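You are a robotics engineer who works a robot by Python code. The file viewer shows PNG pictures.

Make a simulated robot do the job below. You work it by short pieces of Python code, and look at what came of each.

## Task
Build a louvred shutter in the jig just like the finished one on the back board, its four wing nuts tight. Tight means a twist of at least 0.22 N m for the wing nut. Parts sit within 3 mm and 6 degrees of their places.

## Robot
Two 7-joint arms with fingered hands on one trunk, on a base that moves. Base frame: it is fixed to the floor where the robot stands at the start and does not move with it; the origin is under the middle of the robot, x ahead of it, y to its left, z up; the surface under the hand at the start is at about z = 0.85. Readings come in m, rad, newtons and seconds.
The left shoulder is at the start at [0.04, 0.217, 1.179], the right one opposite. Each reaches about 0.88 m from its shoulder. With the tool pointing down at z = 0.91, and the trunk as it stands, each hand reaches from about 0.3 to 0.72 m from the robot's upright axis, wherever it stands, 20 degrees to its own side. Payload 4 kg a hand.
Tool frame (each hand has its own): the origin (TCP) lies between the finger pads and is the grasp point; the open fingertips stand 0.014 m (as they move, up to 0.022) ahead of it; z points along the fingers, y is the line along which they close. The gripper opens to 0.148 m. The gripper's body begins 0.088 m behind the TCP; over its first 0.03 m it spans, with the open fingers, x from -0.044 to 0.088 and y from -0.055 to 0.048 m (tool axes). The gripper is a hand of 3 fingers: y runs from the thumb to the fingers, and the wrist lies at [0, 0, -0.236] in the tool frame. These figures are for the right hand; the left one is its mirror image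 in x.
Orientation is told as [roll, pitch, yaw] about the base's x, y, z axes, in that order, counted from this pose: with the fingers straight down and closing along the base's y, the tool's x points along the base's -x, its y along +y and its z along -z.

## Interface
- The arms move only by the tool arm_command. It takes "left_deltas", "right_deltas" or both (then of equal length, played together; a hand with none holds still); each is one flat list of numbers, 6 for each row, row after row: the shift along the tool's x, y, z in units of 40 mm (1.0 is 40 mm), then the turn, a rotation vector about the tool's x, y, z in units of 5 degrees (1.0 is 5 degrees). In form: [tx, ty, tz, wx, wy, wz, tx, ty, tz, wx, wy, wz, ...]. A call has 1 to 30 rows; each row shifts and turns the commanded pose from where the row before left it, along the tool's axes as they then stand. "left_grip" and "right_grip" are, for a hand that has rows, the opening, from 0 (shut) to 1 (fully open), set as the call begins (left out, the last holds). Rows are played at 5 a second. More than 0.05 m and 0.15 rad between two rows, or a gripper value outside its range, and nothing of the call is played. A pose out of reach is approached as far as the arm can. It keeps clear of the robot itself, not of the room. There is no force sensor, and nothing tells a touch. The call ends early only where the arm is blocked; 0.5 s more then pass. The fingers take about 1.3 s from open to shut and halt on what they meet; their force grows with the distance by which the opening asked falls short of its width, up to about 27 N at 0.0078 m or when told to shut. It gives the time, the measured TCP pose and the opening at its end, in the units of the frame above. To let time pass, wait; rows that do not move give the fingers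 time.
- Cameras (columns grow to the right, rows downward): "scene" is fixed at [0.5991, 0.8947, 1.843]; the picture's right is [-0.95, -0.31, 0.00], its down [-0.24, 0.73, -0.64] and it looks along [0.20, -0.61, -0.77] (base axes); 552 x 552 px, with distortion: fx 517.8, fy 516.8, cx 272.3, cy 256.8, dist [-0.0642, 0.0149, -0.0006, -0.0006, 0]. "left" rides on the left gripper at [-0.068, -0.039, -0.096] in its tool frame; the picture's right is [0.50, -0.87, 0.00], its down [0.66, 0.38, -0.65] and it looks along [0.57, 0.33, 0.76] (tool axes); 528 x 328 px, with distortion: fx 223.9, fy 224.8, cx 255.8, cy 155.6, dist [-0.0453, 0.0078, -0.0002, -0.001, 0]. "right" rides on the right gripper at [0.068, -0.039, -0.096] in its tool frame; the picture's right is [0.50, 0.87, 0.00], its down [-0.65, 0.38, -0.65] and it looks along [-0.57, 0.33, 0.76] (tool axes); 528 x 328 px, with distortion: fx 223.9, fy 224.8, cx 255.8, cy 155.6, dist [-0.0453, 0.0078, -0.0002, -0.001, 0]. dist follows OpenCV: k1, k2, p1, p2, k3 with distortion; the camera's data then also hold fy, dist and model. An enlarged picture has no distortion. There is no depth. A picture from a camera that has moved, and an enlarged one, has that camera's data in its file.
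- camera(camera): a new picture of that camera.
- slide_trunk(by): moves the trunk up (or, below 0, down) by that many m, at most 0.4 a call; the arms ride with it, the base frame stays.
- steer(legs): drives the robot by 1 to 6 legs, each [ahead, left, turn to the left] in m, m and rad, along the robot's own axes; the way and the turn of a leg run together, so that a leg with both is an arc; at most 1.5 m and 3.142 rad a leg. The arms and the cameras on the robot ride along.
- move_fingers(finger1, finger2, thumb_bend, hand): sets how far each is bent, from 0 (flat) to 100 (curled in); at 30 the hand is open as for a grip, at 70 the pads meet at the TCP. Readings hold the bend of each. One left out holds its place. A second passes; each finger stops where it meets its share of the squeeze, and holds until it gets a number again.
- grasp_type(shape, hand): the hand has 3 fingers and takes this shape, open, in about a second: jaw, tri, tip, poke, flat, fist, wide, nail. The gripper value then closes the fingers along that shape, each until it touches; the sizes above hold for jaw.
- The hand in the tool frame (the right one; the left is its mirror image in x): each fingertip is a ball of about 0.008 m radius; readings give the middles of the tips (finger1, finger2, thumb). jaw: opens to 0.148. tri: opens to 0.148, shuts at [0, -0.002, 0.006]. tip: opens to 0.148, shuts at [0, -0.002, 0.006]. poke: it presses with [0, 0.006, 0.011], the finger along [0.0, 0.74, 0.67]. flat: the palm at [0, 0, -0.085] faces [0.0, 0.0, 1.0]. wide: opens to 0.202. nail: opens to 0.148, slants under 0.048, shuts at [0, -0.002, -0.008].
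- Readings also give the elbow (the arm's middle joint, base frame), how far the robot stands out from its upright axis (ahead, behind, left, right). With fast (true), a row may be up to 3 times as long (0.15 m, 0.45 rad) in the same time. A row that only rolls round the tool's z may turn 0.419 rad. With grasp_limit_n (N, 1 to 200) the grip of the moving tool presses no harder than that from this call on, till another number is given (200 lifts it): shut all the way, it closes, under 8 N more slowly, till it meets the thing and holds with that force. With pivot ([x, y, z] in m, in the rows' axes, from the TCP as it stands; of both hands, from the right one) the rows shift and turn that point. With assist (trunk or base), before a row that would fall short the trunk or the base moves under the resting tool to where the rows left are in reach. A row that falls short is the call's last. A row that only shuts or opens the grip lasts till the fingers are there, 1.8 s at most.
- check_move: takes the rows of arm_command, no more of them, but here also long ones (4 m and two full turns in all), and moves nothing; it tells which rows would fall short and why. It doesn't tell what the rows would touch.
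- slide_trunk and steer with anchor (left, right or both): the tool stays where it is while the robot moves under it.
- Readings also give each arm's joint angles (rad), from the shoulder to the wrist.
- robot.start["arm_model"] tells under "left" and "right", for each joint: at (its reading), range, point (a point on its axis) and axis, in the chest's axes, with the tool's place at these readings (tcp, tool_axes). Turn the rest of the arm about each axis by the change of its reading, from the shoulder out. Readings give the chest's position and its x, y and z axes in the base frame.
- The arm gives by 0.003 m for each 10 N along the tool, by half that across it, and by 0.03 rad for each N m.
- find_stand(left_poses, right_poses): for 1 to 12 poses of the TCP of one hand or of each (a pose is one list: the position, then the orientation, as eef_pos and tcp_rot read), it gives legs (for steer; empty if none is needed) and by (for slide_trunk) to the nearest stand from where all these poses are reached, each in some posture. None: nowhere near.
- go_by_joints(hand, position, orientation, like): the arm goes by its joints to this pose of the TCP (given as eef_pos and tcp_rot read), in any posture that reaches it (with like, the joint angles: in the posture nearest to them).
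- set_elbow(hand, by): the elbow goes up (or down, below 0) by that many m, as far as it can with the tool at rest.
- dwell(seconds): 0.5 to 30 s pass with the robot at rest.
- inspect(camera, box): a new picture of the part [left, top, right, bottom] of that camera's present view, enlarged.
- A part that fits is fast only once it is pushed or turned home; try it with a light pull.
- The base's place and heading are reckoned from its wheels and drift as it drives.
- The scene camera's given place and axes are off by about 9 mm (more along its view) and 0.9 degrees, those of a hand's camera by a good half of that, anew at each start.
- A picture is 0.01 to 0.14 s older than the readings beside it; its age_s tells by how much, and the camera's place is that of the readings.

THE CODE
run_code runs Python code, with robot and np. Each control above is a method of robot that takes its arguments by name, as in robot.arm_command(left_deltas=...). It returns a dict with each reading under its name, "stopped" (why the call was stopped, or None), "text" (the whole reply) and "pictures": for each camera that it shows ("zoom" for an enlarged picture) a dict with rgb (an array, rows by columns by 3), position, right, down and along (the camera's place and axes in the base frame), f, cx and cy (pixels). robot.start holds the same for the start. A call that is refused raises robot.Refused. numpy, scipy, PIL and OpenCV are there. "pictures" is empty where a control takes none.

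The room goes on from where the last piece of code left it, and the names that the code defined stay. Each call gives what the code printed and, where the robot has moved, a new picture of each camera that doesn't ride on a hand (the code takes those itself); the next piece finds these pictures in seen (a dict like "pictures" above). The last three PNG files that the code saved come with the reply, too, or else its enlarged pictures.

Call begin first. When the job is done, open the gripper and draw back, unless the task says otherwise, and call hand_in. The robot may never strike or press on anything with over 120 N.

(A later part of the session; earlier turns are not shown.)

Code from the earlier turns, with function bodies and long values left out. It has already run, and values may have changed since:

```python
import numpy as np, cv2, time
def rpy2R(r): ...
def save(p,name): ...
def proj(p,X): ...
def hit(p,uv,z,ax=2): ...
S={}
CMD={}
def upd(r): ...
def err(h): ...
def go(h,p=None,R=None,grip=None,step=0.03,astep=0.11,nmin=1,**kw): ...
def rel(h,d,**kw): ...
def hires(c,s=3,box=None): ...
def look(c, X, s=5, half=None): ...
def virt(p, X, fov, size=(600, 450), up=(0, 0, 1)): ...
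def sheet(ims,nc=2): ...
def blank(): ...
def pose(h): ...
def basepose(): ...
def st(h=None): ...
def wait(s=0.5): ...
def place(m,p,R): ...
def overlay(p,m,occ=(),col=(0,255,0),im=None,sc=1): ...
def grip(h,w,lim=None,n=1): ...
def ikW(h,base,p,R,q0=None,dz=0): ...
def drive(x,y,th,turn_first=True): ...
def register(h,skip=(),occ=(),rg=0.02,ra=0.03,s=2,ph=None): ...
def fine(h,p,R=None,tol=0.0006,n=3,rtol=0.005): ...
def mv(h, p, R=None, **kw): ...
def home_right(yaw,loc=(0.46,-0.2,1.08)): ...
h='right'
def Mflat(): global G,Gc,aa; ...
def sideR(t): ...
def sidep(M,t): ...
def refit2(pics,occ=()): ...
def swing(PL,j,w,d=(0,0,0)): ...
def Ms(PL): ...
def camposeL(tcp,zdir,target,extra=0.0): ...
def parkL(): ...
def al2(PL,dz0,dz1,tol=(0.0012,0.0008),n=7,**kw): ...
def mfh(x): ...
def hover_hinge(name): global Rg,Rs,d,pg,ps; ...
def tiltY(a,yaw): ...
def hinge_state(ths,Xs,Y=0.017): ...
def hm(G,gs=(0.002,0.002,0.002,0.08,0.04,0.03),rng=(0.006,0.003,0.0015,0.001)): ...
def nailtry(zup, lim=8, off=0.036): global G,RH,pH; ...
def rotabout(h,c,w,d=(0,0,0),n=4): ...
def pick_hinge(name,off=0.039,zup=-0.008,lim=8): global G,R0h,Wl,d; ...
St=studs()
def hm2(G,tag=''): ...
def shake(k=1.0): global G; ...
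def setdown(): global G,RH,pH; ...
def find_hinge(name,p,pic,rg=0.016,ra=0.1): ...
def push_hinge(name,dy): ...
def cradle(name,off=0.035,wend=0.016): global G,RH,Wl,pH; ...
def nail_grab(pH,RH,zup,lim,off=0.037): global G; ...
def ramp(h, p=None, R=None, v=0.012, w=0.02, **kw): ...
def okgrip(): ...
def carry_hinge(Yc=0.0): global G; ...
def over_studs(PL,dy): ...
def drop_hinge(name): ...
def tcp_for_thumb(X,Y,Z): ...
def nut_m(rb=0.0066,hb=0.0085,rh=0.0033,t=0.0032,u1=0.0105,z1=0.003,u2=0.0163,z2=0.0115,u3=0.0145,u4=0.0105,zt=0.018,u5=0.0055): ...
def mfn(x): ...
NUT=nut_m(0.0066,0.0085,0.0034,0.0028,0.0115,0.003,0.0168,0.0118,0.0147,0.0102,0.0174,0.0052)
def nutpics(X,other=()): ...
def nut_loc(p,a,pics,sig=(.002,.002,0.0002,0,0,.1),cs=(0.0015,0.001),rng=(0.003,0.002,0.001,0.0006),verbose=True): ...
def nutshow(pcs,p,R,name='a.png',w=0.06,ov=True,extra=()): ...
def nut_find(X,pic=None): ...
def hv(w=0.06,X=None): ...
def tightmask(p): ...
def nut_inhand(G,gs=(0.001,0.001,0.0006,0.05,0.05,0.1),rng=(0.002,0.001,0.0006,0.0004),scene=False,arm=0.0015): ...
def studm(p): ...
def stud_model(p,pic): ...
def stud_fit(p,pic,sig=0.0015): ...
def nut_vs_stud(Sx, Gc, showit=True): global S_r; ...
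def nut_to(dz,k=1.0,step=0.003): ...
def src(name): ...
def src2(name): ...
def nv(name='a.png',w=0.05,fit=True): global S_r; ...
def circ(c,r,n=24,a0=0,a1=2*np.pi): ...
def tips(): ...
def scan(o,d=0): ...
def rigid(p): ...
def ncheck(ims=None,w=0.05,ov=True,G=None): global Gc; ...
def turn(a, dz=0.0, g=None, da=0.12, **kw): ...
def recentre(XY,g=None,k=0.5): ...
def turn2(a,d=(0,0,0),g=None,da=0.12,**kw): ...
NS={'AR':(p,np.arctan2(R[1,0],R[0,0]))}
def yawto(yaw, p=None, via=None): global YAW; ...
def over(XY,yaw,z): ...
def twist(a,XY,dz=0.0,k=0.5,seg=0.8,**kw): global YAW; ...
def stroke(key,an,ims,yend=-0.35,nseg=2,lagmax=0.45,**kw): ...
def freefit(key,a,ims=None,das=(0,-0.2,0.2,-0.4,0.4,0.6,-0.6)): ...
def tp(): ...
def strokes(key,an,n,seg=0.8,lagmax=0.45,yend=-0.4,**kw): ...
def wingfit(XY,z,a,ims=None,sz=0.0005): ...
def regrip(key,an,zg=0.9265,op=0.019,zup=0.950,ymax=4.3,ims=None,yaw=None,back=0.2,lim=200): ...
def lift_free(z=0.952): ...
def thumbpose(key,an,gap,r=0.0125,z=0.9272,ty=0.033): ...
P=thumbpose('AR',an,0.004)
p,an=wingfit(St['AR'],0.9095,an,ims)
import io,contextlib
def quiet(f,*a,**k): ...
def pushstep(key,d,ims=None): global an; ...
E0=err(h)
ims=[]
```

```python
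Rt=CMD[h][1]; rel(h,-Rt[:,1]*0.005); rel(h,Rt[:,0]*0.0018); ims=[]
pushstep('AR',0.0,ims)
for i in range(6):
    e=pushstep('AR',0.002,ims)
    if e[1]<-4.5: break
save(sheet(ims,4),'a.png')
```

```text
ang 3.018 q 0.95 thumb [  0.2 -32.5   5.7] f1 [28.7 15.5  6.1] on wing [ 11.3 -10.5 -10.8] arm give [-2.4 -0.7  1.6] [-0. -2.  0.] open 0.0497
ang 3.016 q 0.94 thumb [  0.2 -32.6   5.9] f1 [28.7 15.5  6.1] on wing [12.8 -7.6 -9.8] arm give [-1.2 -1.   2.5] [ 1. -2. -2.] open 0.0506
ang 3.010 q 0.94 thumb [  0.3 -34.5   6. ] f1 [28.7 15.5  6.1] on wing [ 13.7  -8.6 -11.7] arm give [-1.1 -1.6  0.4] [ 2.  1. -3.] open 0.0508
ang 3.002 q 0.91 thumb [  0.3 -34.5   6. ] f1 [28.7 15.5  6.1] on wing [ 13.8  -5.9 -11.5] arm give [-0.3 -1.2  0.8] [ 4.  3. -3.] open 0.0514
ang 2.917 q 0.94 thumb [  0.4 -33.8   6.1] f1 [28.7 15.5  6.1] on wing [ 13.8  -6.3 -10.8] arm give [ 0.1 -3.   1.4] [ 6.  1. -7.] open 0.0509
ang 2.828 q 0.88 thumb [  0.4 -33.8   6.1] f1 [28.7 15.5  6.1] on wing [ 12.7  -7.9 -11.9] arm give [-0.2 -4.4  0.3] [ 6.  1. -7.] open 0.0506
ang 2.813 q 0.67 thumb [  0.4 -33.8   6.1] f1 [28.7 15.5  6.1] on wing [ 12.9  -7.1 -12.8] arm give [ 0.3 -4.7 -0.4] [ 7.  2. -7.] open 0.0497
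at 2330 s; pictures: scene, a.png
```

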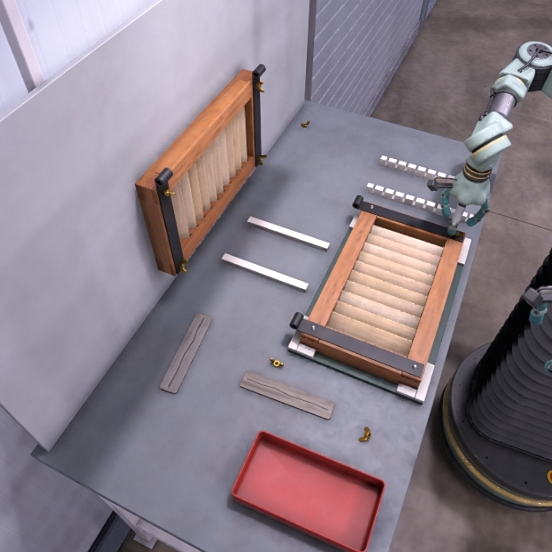

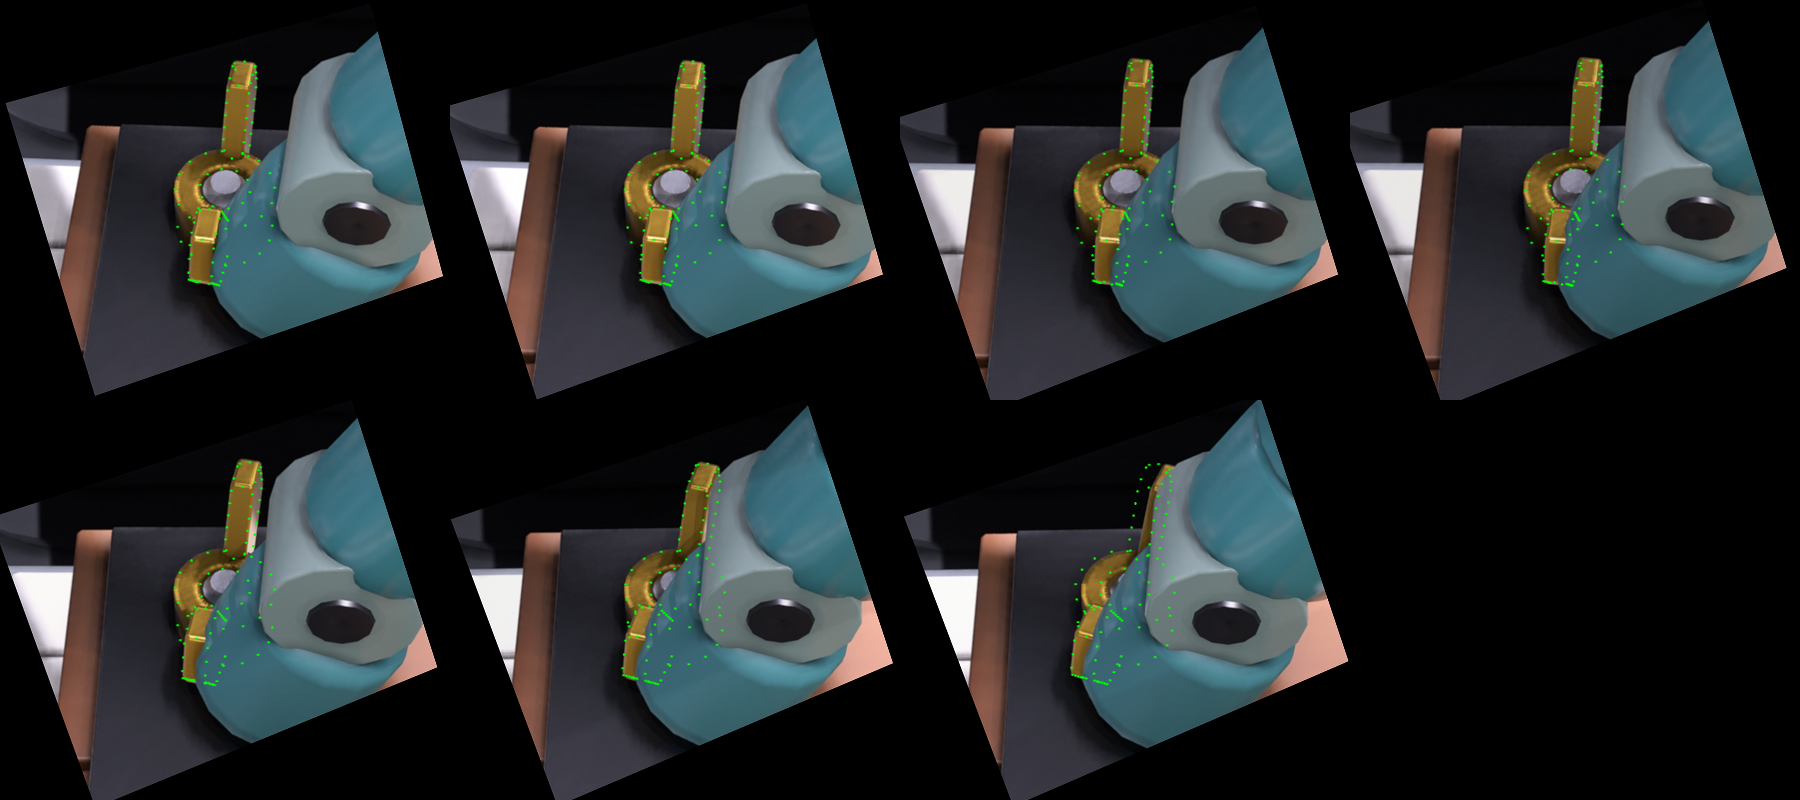

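```python
Rt=CMD[h][1]; eL=err(h)[0].copy()
for i in range(4):
    rel(h,-Rt[:,1]*0.004); wait(0.5); print((Rt.T@(err(h)[0]-E0[0])).round(1),(Rt.T@(err(h)[1]-E0[1])).round(0),S['right_fingertips'][2])
ims=[]; p,an=wingfit(St['AR'],0.9095,2.75,ims)
save(sheet(ims,1),'a.png')
```

```text
[-0.5 -2.6 -0.8] [ 4.  1. -5.] [-0.0001, -0.0312, 0.0059]
[-0.1 -0.7  0.2] [ 1. -1. -2.] [-0.0005, -0.0291, 0.0057]
[-0.1  0.1 -1.6] [ 1. -1. -1.] [0.0003, -0.0317, 0.0063]
[-0.4  0.4 -0.7] [ 1. -1. -1.] [0.0003, -0.0318, 0.0056]
  q 0.94 nut [-109.5 -199.   909.7] ang 2.738 yaw 3.040 lag -0.302 err [-1.4 -5.1  0.7] [ 6. -1. 18.] open 0.0499 q7 -0.436
at 2335 s; pictures: scene, a.png
```

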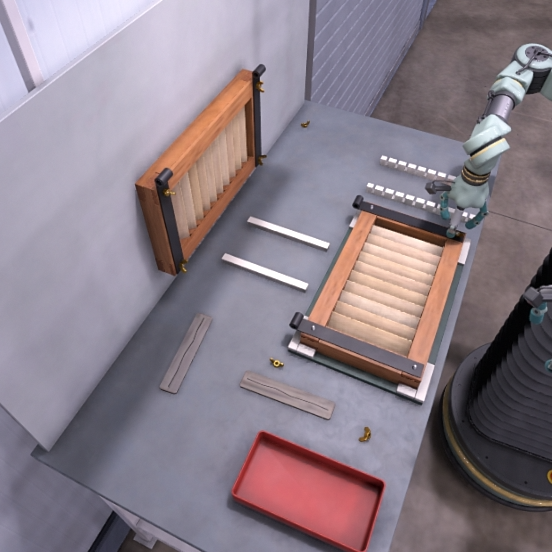

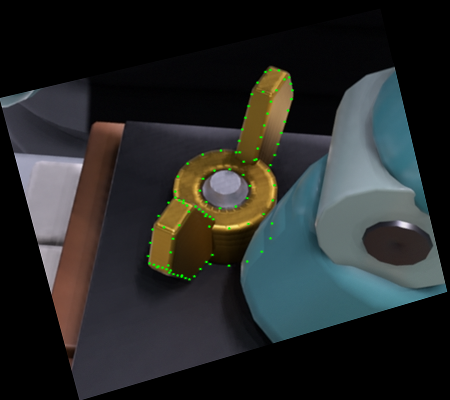

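```python
def pushround(key,give=5.5,maxturn=0.28,r=0.0135,z=0.9272,nmax=12,ims=None,gap=0.004):
    global E0,an
    a0=an; P=thumbpose(key,an,gap,r=r,z=z); c=np.r_[St[key][:2],0]
    yawto(an,CMD[h][0]+P-pose(h)[0]); fine(h,P,[0,0,an],n=2)
    p,an=wingfit(St[key],0.9095,an)
    mv(h,pose(h)[0]+np.r_[(p[:2]-St[key][:2])*0.5,0]); wait(0.5); a0=an
    E0=err(h); tot=0
    for i in range(nmax):
        d=0.003 if i==0 else 0.002; e=pushstep(key,d,ims); tot+=d
        if e[1]<-give or a0-an>maxturn: break
    Rt=CMD[h][1]; rel(h,-Rt[:,1]*0.014,step=0.004); wait(0.5); e0=Rt.T@(err(h)[0]-E0[0])
    p,an=wingfit(St[key],0.9095,an-0.03,ims); print('turned %.3f'%(a0-an),'peak give',(e[1]).round(1),'unloaded',e0[1].round(1))
    return a0-an,e0[1]/2-e[1]
ims=[]; pushround('AR',ims=ims); save(sheet(ims[-8:],4),'a.png')
```

```text
q 0.98 nut [-109.1 -199.8  909.4] ang 2.737 yaw 2.738 lag -0.001 err [-3.  -5.4  0.3] [ 0.  0. 13.] open 0.0499 q7 -0.129
ang 2.736 q 0.95 thumb [  0.3 -31.8   5.6] f1 [28.7 15.5  6.1] on wing [ 15.7  -8.  -11. ] arm give [1.8 0.6 0.7] [0. 0. 0.] open 0.0501
ang 2.736 q 0.98 thumb [  0.5 -34.3   6.2] f1 [28.7 15.5  6.1] on wing [ 14.9 -10.3 -12. ] arm give [ 0.6 -0.5 -0.9] [0. 0. 0.] open 0.0515
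ang 2.735 q 0.96 thumb [  0.5 -34.3   6.2] f1 [28.7 15.5  6.1] on wing [ 13.9 -10.5 -12.6] arm give [ 0.2 -2.2 -1.4] [0. 2. 0.] open 0.0507
ang 2.727 q 0.92 thumb [ -0.4 -34.3   5.6] f1 [28.7 15.5  6.1] on wing [ 13.5  -5.9 -12. ] arm give [ 0.8 -1.6  0. ] [ 6.  3. -3.] open 0.0506
ang 2.737 q 0.76 thumb [ -0.3 -34.7   5.8] f1 [28.7 15.5  6.1] on wing [ 13.7  -6.4 -11.7] arm give [ 0.6 -2.9  0.1] [ 8.  3. -3.] open 0.051
ang 2.663 q 0.87 thumb [ -0.3 -34.7   5.8] f1 [28.7 15.5  6.1] on wing [ 13.1  -7.8 -13.2] arm give [ 1.  -4.8 -1.3] [ 8.  4. -3.] open 0.0509
ang 2.579 q 0.72 thumb [ -0.1 -33.6   5.8] f1 [28.7 15.5  6.1] on wing [ 14.4  -6.4 -12.5] arm give [ 1.5 -5.5 -0.7] [ 9.  3. -2.] open 0.0507
ang 2.822 q 0.59 thumb [  0.  -32.8   5.9] f1 [28.7 15.5  6.1] on wing [ 15.9  -1.5 -12.1] arm give [ 1.5 -7.1 -0.4] [ 9.  3. -2.] open 0.0507
  q 0.63 nut [-109.6 -197.4  909.4] ang 2.654 yaw 2.738 lag -0.084 err [-1.9 -6.  -2.3] [ 2. -1. 12.] open 0.0485 q7 -0.124
turned 0.083 peak give -7.1 unloaded 1.0
at 2350 s; pictures: scene, a.png
```

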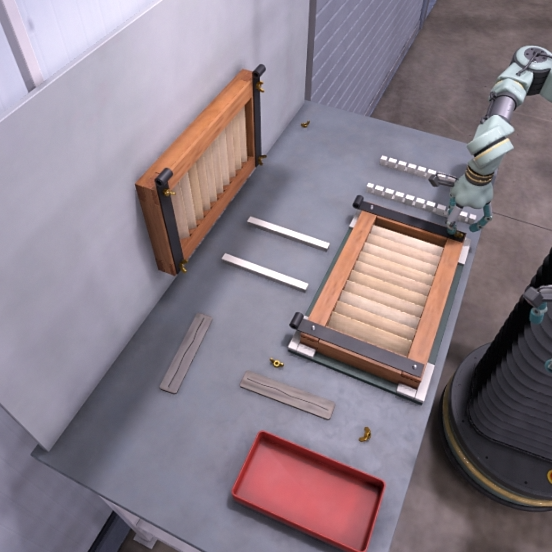

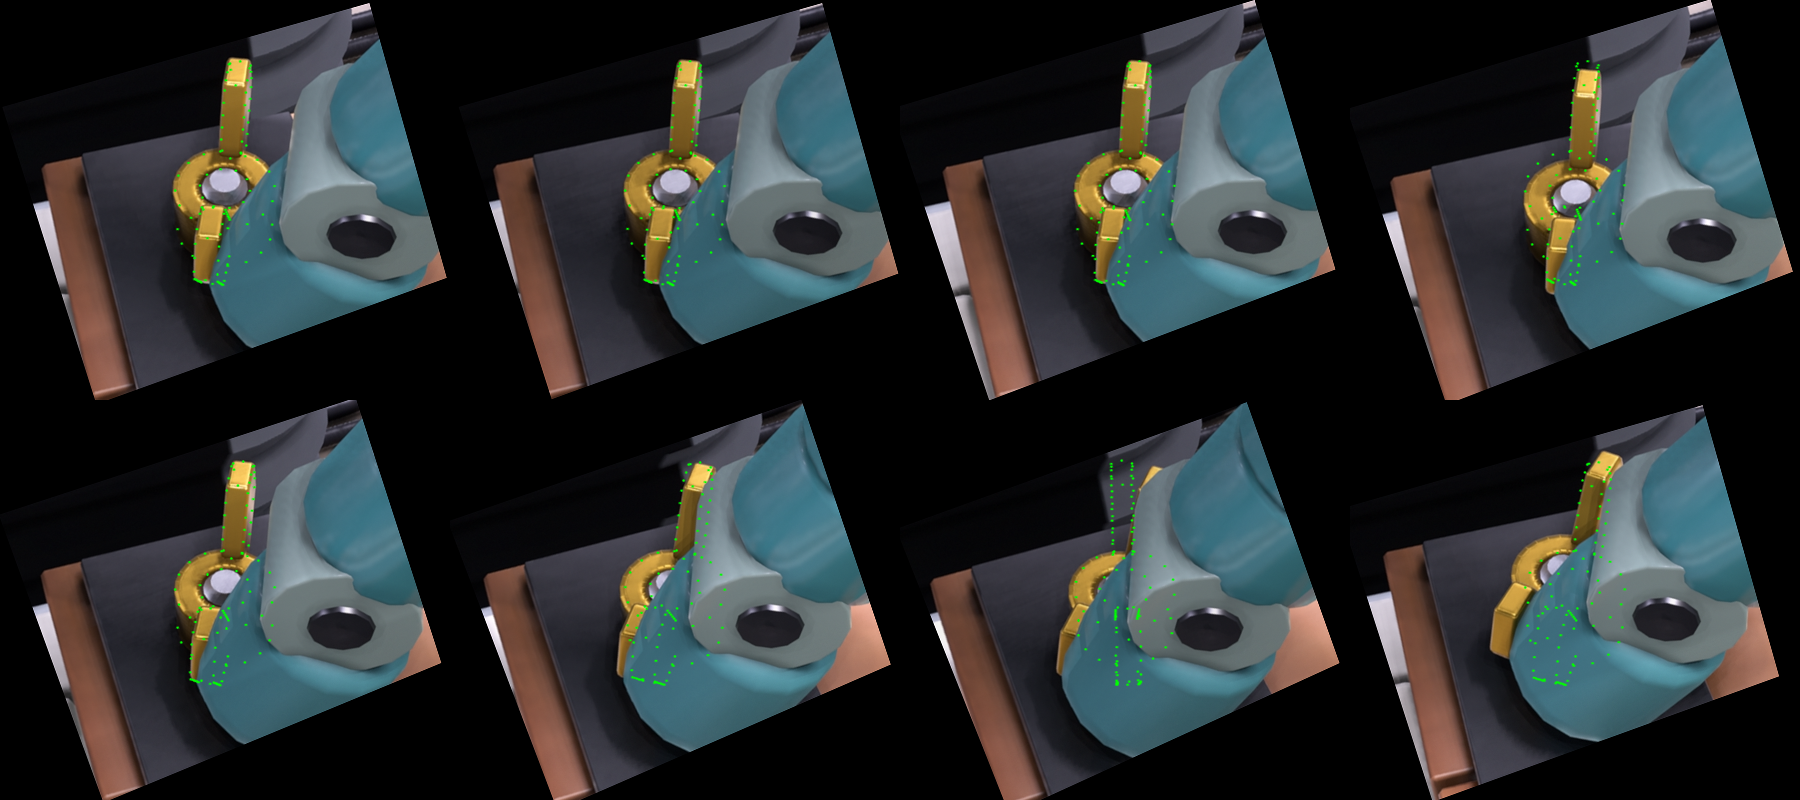

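```python
tp(); Rt=CMD[h][1]; rel(h,-Rt[:,1]*0.008,step=0.004); tp(); grip(h,0.06); tp(); lift_free(0.965); wait(0.5); tp()
ims=[]; p,an=freefit('AR',2.4,ims); save(sheet(ims,2),'a.png'); st(h)
```

```text
tips [[28.7, 15.5, 6.1], [-27.4, 16.5, 5.8], [0.1, -28.2, 4.4]] z 0.925
     tips [[28.7, 15.5, 6.1], [-27.4, 16.5, 5.8], [0.9, -33.6, 5.6]] z 0.9273
     tips [[32.5, 18.8, 5.9], [-33.3, 19.4, 6.0], [0.0, -37.6, 5.8]] z 0.9269
     tips [[33.4, 18.6, 6.0], [-33.3, 19.4, 6.0], [0.0, -37.6, 5.8]] z 0.9652
free nut 0.94 0.65 [-0.1101 -0.1981  0.9096] ang 2.420
right [-0.1011 -0.2181  0.9652] [-0.001 -0.002  2.738] open 0.0589 err [-0.7 -4.5 -0.2] [ 2. -1. 14.] q [ 1.71  0.33 -1.7   1.83 -2.01  1.74 -0.17] elb [-0.15 -0.49  1.23]
at 2354 s; pictures: scene, a.png
```

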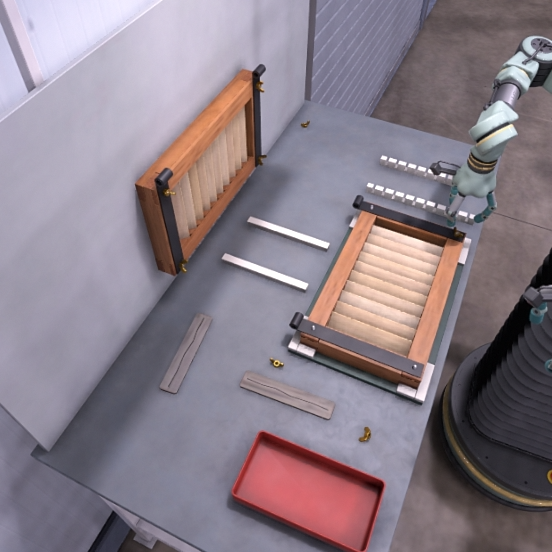

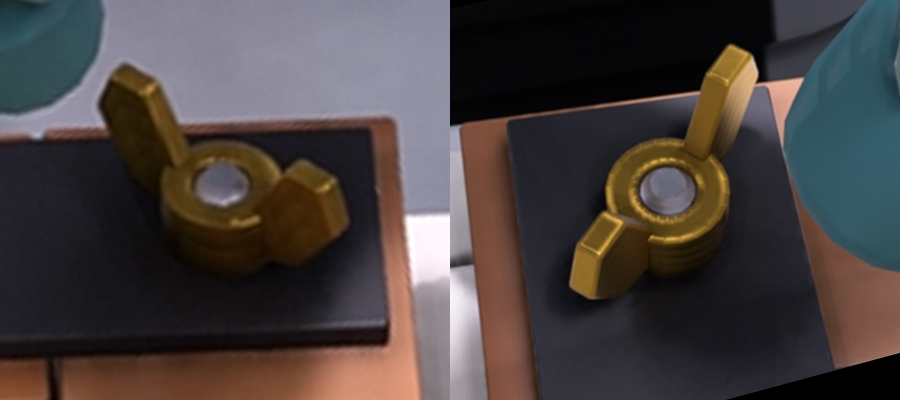

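```python
rel(h,[0,0,0.08])
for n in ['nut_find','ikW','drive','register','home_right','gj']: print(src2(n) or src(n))
p4,a4=nut_find((0.426,-0.522)); print(p4,a4)
print(basepose(),S['trunk travel left (down, up)'],S['stands out'])
```

```text
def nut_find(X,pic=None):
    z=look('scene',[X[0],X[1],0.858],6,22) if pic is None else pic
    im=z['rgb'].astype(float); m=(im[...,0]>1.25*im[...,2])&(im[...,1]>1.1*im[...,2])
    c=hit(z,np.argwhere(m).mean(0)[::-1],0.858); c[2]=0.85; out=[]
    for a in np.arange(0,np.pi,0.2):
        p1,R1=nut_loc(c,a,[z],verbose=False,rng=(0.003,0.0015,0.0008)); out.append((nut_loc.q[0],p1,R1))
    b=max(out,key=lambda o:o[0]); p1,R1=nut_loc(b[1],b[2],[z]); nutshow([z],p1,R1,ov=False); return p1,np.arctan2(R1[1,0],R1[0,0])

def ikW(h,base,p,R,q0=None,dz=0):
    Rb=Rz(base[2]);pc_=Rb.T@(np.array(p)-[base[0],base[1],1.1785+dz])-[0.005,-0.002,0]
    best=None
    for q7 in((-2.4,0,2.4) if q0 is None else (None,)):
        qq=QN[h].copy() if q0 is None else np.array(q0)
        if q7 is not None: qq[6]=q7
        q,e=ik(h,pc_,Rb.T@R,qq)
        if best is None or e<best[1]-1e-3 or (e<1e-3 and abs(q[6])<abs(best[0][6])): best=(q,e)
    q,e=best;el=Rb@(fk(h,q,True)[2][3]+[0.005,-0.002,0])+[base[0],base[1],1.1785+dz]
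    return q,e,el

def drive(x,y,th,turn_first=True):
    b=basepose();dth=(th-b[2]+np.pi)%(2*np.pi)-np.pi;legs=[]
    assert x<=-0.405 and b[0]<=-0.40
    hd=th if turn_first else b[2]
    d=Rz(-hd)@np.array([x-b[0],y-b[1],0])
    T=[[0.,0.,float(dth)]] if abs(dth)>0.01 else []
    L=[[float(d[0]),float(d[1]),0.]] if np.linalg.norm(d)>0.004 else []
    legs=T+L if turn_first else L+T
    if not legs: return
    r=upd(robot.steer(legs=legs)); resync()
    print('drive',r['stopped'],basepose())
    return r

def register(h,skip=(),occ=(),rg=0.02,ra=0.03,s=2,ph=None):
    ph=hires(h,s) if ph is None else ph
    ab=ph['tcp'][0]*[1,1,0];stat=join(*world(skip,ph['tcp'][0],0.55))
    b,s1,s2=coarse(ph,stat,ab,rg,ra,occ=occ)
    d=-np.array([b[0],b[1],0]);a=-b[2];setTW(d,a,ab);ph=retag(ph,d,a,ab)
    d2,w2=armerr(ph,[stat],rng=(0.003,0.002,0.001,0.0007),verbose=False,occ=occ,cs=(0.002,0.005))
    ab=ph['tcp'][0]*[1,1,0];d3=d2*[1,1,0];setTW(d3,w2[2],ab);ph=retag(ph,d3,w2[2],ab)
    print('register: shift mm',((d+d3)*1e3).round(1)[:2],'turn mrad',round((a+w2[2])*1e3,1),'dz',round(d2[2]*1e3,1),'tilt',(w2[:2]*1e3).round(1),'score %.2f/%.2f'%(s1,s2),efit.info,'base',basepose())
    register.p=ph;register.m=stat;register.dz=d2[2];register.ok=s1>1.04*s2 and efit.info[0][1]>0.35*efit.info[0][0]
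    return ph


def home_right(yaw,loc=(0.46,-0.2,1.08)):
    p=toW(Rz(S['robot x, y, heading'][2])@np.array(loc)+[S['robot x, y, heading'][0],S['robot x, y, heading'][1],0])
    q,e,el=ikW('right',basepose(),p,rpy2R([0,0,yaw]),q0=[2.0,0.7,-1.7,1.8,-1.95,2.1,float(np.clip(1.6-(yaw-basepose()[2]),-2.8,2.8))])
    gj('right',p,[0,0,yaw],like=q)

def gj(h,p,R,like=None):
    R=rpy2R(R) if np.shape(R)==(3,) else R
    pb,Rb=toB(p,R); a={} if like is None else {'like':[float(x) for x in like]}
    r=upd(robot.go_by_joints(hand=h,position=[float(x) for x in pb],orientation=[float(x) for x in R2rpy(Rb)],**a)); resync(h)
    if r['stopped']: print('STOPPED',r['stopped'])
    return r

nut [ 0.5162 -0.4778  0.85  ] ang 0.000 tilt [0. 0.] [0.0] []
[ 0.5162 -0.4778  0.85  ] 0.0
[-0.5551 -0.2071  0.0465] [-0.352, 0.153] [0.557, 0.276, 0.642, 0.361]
at 2355 s; pictures: scene, a.png
```

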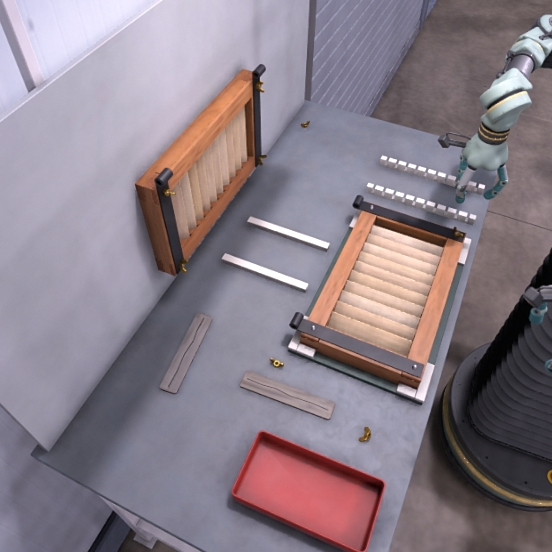

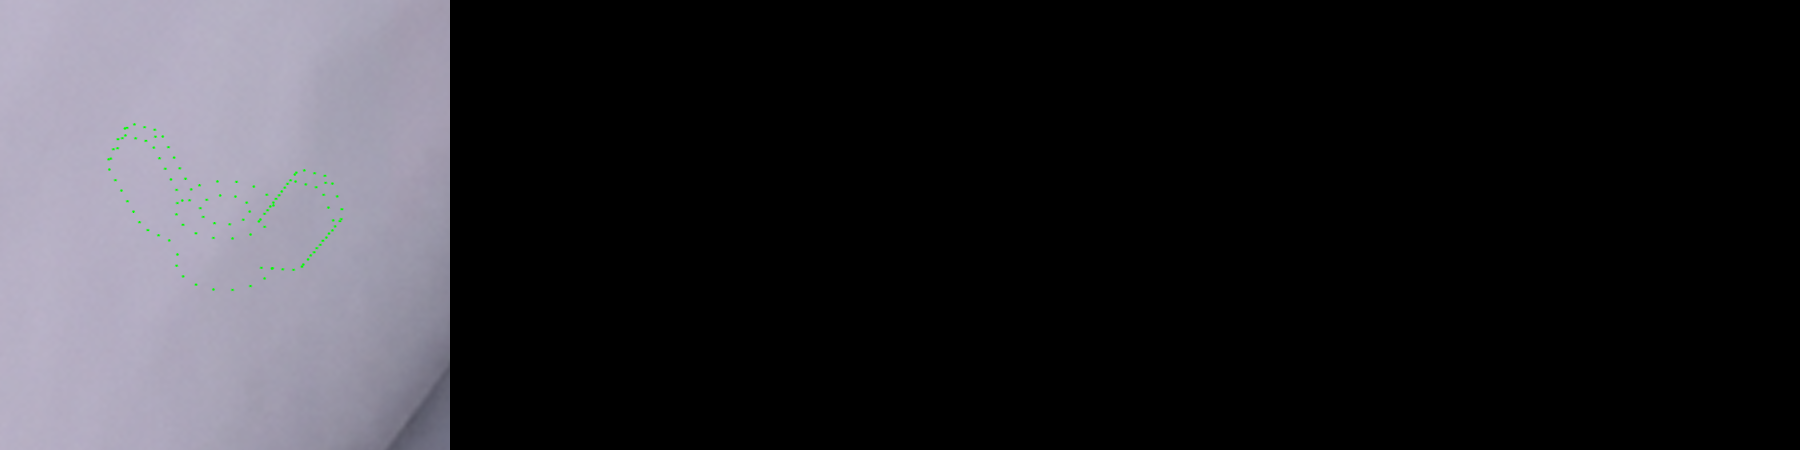

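```python
def nut_find(X,pic=None,rad=0.03):
    z=look('scene',[X[0],X[1],0.858],6,22) if pic is None else pic
    im=z['rgb'].astype(float); m=(im[...,0]>1.25*im[...,2])&(im[...,1]>1.1*im[...,2])
    c0=proj(z,np.array([[X[0],X[1],0.858]]))[0]; rp=z['f']*rad/np.linalg.norm(z['position']-[X[0],X[1],0.858])
    vv,uu=np.mgrid[:m.shape[0],:m.shape[1]]; m&=np.hypot(uu-c0[0],vv-c0[1])<rp
    c=hit(z,np.argwhere(m).mean(0)[::-1],0.858); c[2]=0.85; out=[]
    for a in np.arange(0,np.pi,0.2):
        p1,R1=nut_loc(c,a,[z],verbose=False,rng=(0.003,0.0015,0.0008)); out.append((nut_loc.q[0],p1,R1))
    b=max(out,key=lambda o:o[0]); p1,R1=nut_loc(b[1],b[2],[z]); nutshow([z],p1,R1); return p1,np.arctan2(R1[1,0],R1[0,0])
p4,a4=nut_find((0.426,-0.522)); print(p4,a4)
z=hires('scene',2,[200,0,552,260]); save(z['rgb'],'b.png')
```

```text
nut [ 0.4263 -0.5212  0.85  ] ang 0.990 tilt [0. 0.] [0.63] []
[ 0.4263 -0.5212  0.85  ] 0.9897139368357339
at 2355 s; pictures: a.png, b.png
```

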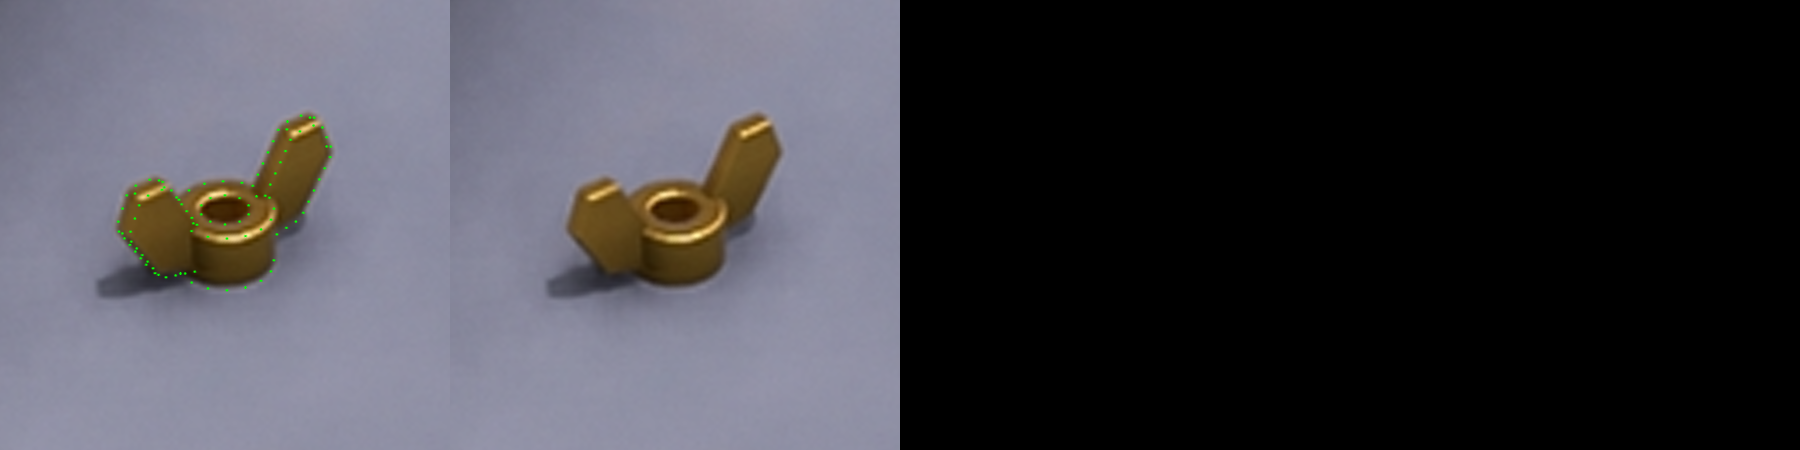

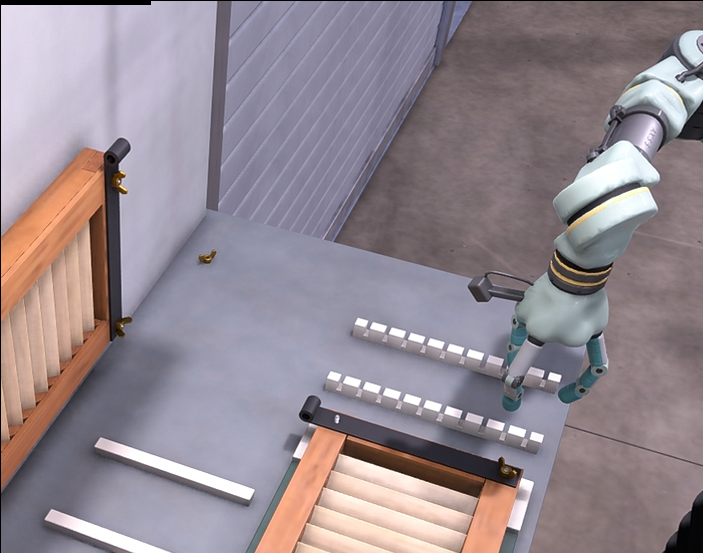

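```python
yawto(np.pi/2,[-0.08,-0.2,1.04]); upd(robot.grasp_type(shape='nail',hand=h)); grip(h,0.032,lim=10); wait(0.5); tp()
pt,Rt=pose(h)
z=look('scene',[pt+[0.1,0,0],pt+[-0.1,0,0],pt+[0.1,0,0.33],pt+[-0.1,0,0.33]],3,10)
# orthographic-like re-render on the plane Y = tool axis
xs=np.arange(0.12,-0.12,-0.0003); zs_=np.arange(0.33,-0.03,-0.0003)
P=pt+np.stack(np.broadcast_arrays(xs[None,:],0*xs[None,:],zs_[:,None]),-1)
uv=proj(z,P).astype(np.float32); im=cv2.remap(z['rgb'],uv[...,0],uv[...,1],cv2.INTER_CUBIC)
for x in np.arange(-0.1,0.101,0.02): u=int((0.12-x)/0.0003); cv2.line(im,(u,0),(u,im.shape[0]),(0,255,0) if abs(x)>1e-6 else (255,0,0),1); cv2.putText(im,'%d'%round(x*1e3),(u+2,im.shape[0]-8),0,0.5,(255,255,0),1)
for zz in np.arange(0,0.33,0.04): v=int((0.33-zz)/0.0003); cv2.line(im,(0,v),(im.shape[1],v),(0,255,0),1); cv2.putText(im,'%d'%round(zz*1e3),(2,v-3),0,0.5,(255,255,0),1)
save(im,'a.png')
```

```text
tips [[21.3, 11.5, -8.3], [-20.7, 12.1, -7.5], [-0.2, -23.9, -8.4]] z 1.039
at 2362 s; pictures: scene, a.png
```

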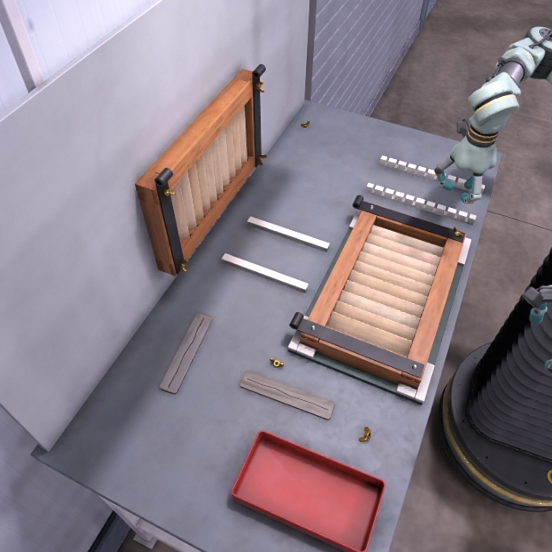

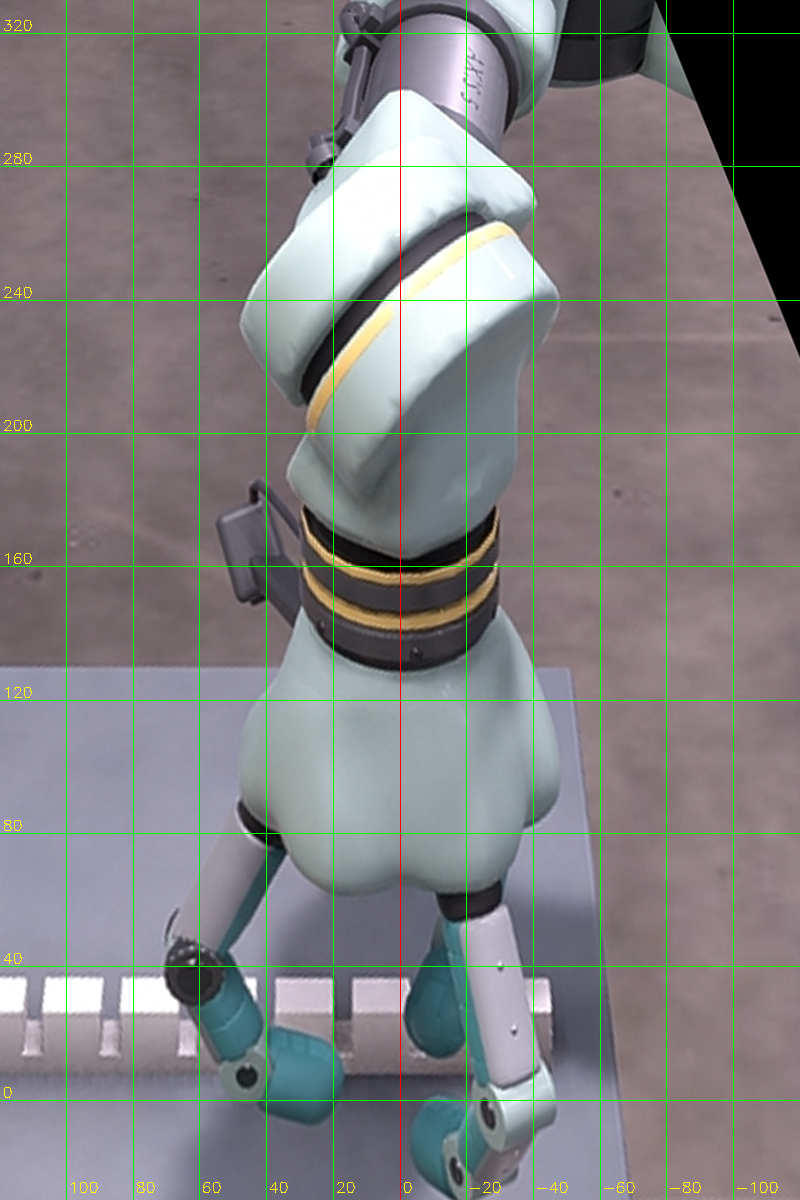

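```python
upd(robot.grasp_type(shape='poke',hand=h)); wait(0.5); tp(); print(S['right_bend'])
for b in [(-0.43,-0.40,0.7),(-0.43,-0.40,0.9),(-0.43,-0.40,1.1)]:
    for P,R in [([0.445,-0.533,0.866],tiltY(0.55,np.pi/2)),([0.445,-0.533,0.866],tiltY(0.4,np.pi/2)),([0.36,-0.49,0.85],rpy2R([0,0,np.pi/2])),([0.36,-0.49,0.89],rpy2R([0,0,np.pi/2])),([0.38,-0.49,0.85],rpy2R([0,0,np.pi/2]))]:
        q,e,el=ikW(h,b,P,R,q0=[2.0,0.7,-1.7,1.0,-1.95,2.1,0.5],dz=-0.03); print(b,R[:,2].round(2),round(e,4),q.round(2),el.round(2))
home_right(0.75,(0.40,-0.3,1.08)); st(h)
drive(-0.43,-0.40,0.9); register(h,rg=0.026); print(register.ok); st(h); blank()
```

```text
tips [[16.0, 9.6, -31.7], [-17.2, 10.0, -33.7], [0.5, 0.5, 5.4]] z 1.039
[78.0, 78.0, 90.0]
(-0.43, -0.4, 0.7) [ 0.52  0.   -0.85] 0.0002 [ 1.47  1.13 -1.73  1.06 -2.17  1.07  0.51] [ 0.08 -0.67  1.13]
(-0.43, -0.4, 0.7) [ 0.39  0.   -0.92] 0.0 [ 1.48  1.03 -1.7   0.81 -2.    1.23  0.2 ] [ 0.1  -0.63  1.13]
(-0.43, -0.4, 0.7) [ 0.  0. -1.] 0.0001 [ 1.52  0.92 -1.78  0.71 -1.9   1.66 -0.02] [ 0.1  -0.59  1.13]
(-0.43, -0.4, 0.7) [ 0.  0. -1.] 0.0001 [ 1.61  0.93 -1.81  0.74 -1.94  1.75 -0.04] [ 0.1  -0.6   1.15]
(-0.43, -0.4, 0.7) [ 0.  0. -1.] 0.0002 [ 1.48  0.76 -1.78  0.34 -1.86  1.71 -0.26] [ 0.11 -0.53  1.12]
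(-0.43, -0.4, 0.9) [ 0.52  0.   -0.85] 0.0001 [ 1.65  1.45 -1.97  1.22 -2.15  1.01  0.59] [ 0.09 -0.67  1.14]
(-0.43, -0.4, 0.9) [ 0.39  0.   -0.92] 0.0 [ 1.64  1.37 -1.94  1.02 -1.95  1.16  0.31] [ 0.1  -0.64  1.15]
(-0.43, -0.4, 0.9) [ 0.  0. -1.] 0.0 [ 1.61  1.28 -1.91  0.97 -1.86  1.59  0.1 ] [ 0.12 -0.61  1.15]
(-0.43, -0.4, 0.9) [ 0.  0. -1.] 0.0 [ 1.73  1.29 -1.93  0.99 -1.95  1.72  0.06] [ 0.11 -0.62  1.16]
(-0.43, -0.4, 0.9) [ 0.  0. -1.] 0.0 [ 1.57  1.2  -1.9   0.78 -1.81  1.61 -0.02] [ 0.12 -0.58  1.14]
(-0.43, -0.4, 1.1) [ 0.52  0.   -0.85] 0.0 [ 2.22  1.85 -2.23  1.3  -2.43  1.26  0.37] [ 0.08 -0.67  1.09]
(-0.43, -0.4, 1.1) [ 0.39  0.   -0.92] 0.0001 [ 2.23  1.74 -2.28  1.12 -2.23  1.34  0.2 ] [ 0.1  -0.64  1.11]
(-0.43, -0.4, 1.1) [ 0.  0. -1.] 0.0 [ 1.93  1.61 -2.16  1.09 -1.97  1.64  0.09] [ 0.12 -0.61  1.14]
(-0.43, -0.4, 1.1) [ 0.  0. -1.] 0.0 [ 2.08  1.63 -2.12  1.12 -2.17  1.85  0.01] [ 0.11 -0.62  1.14]
(-0.43, -0.4, 1.1) [ 0.  0. -1.] 0.0 [ 1.87  1.53 -2.18  0.94 -1.85  1.59  0.01] [ 0.13 -0.59  1.15]
right [-0.1407 -0.4892  1.0808] [0.    0.    0.748] open 0.0 err [0. 0. 0.] [0. 0. 0.] q [ 1.98  1.06 -1.66  2.08 -1.99  2.11  1.18] elb [-0.3  -0.72  1.27]
drive None [-0.4269 -0.4045  0.8755]
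register: shift mm [-3.1 -0.8] turn mrad 0.2 dz 1.6 tilt [-0.7 -0.2] score 9.39/8.56 [(2302, 721)] base [-0.4299 -0.4055  0.8758]
False
right [ 0.0521 -0.2908  1.0797] [-0.002  0.     1.579] open 0.0 err [0. 0. 0.] [-0. -0.  0.] q [ 1.98  1.05 -1.66  2.08 -1.99  2.11  1.18] elb [ 0.11 -0.56  1.27]
at 2371 s; pictures: scene, z.png
```

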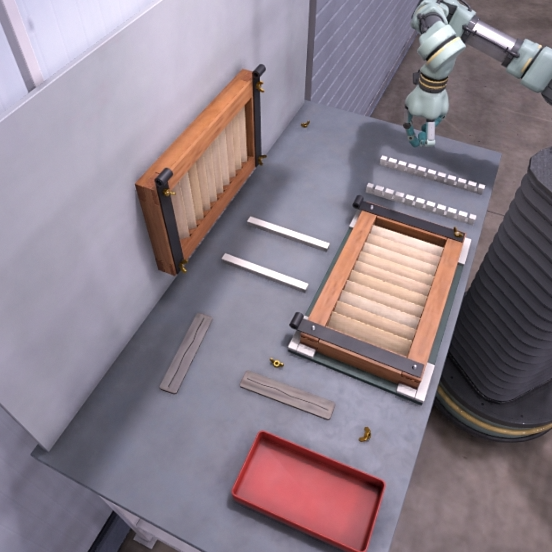

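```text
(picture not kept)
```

```python
save(overlay(register.p,register.m),'a.png')
```

```text
at 2371 s; pictures: a.png
```

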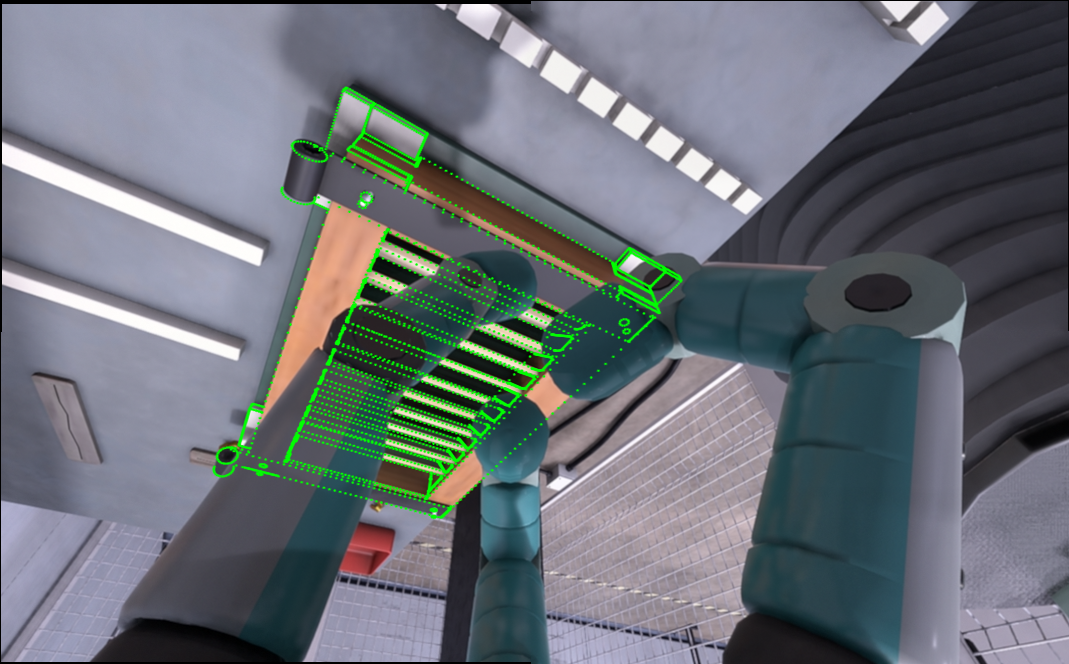

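```python
Rk=tiltY(0.55,np.pi/2); gt=np.array([0,0,0.0056])
def tipto(X,**kw): return mv(h,np.asarray(X)-pose(h)[1]@gt,**kw)
def tipat(): pt,Rt=pose(h); return pt+Rt@gt
go(h,[0.2,-0.5,1.0],Rk); go(h,np.array([0.39,-0.53,0.91])-Rk@gt,Rk,step=0.02); wait(0.5); st(h)
pcs=nutpics(p4+[0,0,0.008]); best=None
for d in ([0,0],[.002,0],[-.002,0],[0,.002],[0,-.002]):
    p,R=nut_loc(p4+np.r_[d,0],a4,pcs[1:],sig=(.003,.003,0.0005,0,0,.1))
    if nut_loc.q[0]>0.9: break
save(sheet([overlay(virt(pcs[1],p+[0,0,0.006],0.08,(500,500)),place(NUT,p,R)),virt(look('scene',p4+[0,0,0.05],3,50),p4+[0,0,0.05],0.25,(500,500))['rgb']],2),'a.png')
```

```text
right [ 0.3859 -0.5281  0.9139] [-0.546 -0.001  1.573] open 0.0 err [-1.2  1.9 -0.9] [1. 4. 2.] q [ 1.91  1.55 -2.12  1.54 -2.37  1.21  0.72] elb [ 0.07 -0.72  1.18]
nut [ 0.4268 -0.5217  0.85  ] ang 0.986 tilt [0. 0.] [0.96] []
at 2377 s; pictures: scene, a.png
```

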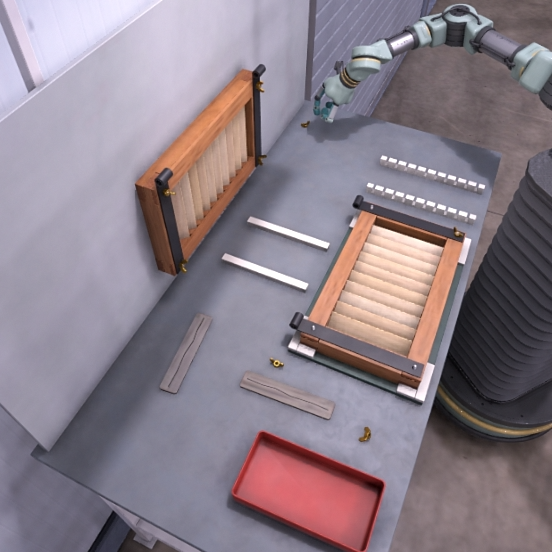

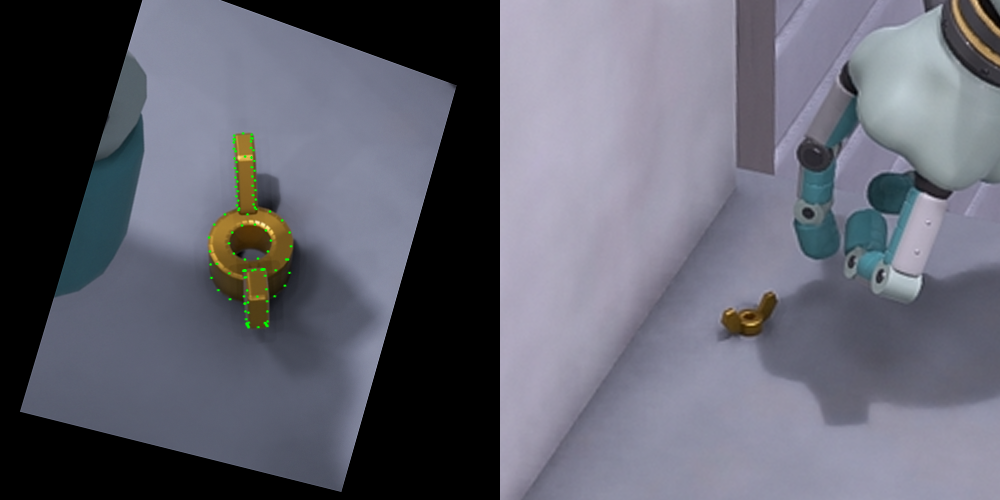

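```python
p4=p.copy(); a4=np.arctan2(R[1,0],R[0,0]); nrm=np.array([np.sin(a4),-np.cos(a4),0]); print(nrm)
T0=p4+nrm*0.0185
tipto(T0+[0,0,0.04],step=0.012); tipto(T0+[0,0,0.02],step=0.008); tipto(T0+[0,0,0.0095],step=0.004); print(tipat(),err(h))
def nutnow(p,a,ims=None,w=0.08):
    z=look(h,p+[0,0,0.008],6,40); zs=look('scene',p+[0,0,0.008],6,22); best=None
    for d,da in (([0,0],0),([0,0],.3),([0,0],-.3),([.003,0],0),([-.003,0],0),([0,.003],0),([0,-.003],0),([0,0],.6),([0,0],-.6)):
        p1,R1=nut_loc(p+np.r_[d,0],a+da,[tightmask(z)],sig=(.003,.003,0.0004,0,0,.2),verbose=False)
        if best is None or nut_loc.q[0]>best[0]: best=(nut_loc.q[0],p1,R1)
        if best[0]>0.92: break
    q,p1,R1=best; a1=np.arctan2(R1[1,0],R1[0,0]); print('nut',q,p1,round(a1,3))
    if ims is not None: ims+=[overlay(virt(v,p1+[0,0,0.006],w,(450,400)),place(NUT,p1,R1)) for v in (z,zs)]
    p1[2]=p[2]; return p1,a1
ims=[]; p4,a4=nutnow(p4,a4,ims)
ramp(h,CMD[h][0]-nrm*0.018,v=0.003); wait(0.5); p4,a4=nutnow(p4-nrm*0.014,a4,ims); print(tipat(),err(h))
save(sheet(ims,4),'a.png')
```

```text
[ 0.8339 -0.5519  0.    ]
[ 0.4427 -0.5323  0.8598] (array([-0.8997,  0.9552, -1.2058]), array([0.996 , 4.001 , 1.9814]))
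nut 0.94 [ 0.4261 -0.5229  0.85  ] 0.983
nut 0.96 [ 0.4181 -0.5141  0.8501] 1.034
[ 0.4276 -0.5229  0.8601] (array([-0.9975,  0.4334, -0.9058]), array([2.996 , 4.003 , 1.9854]))
at 2384 s; pictures: scene, a.png
```

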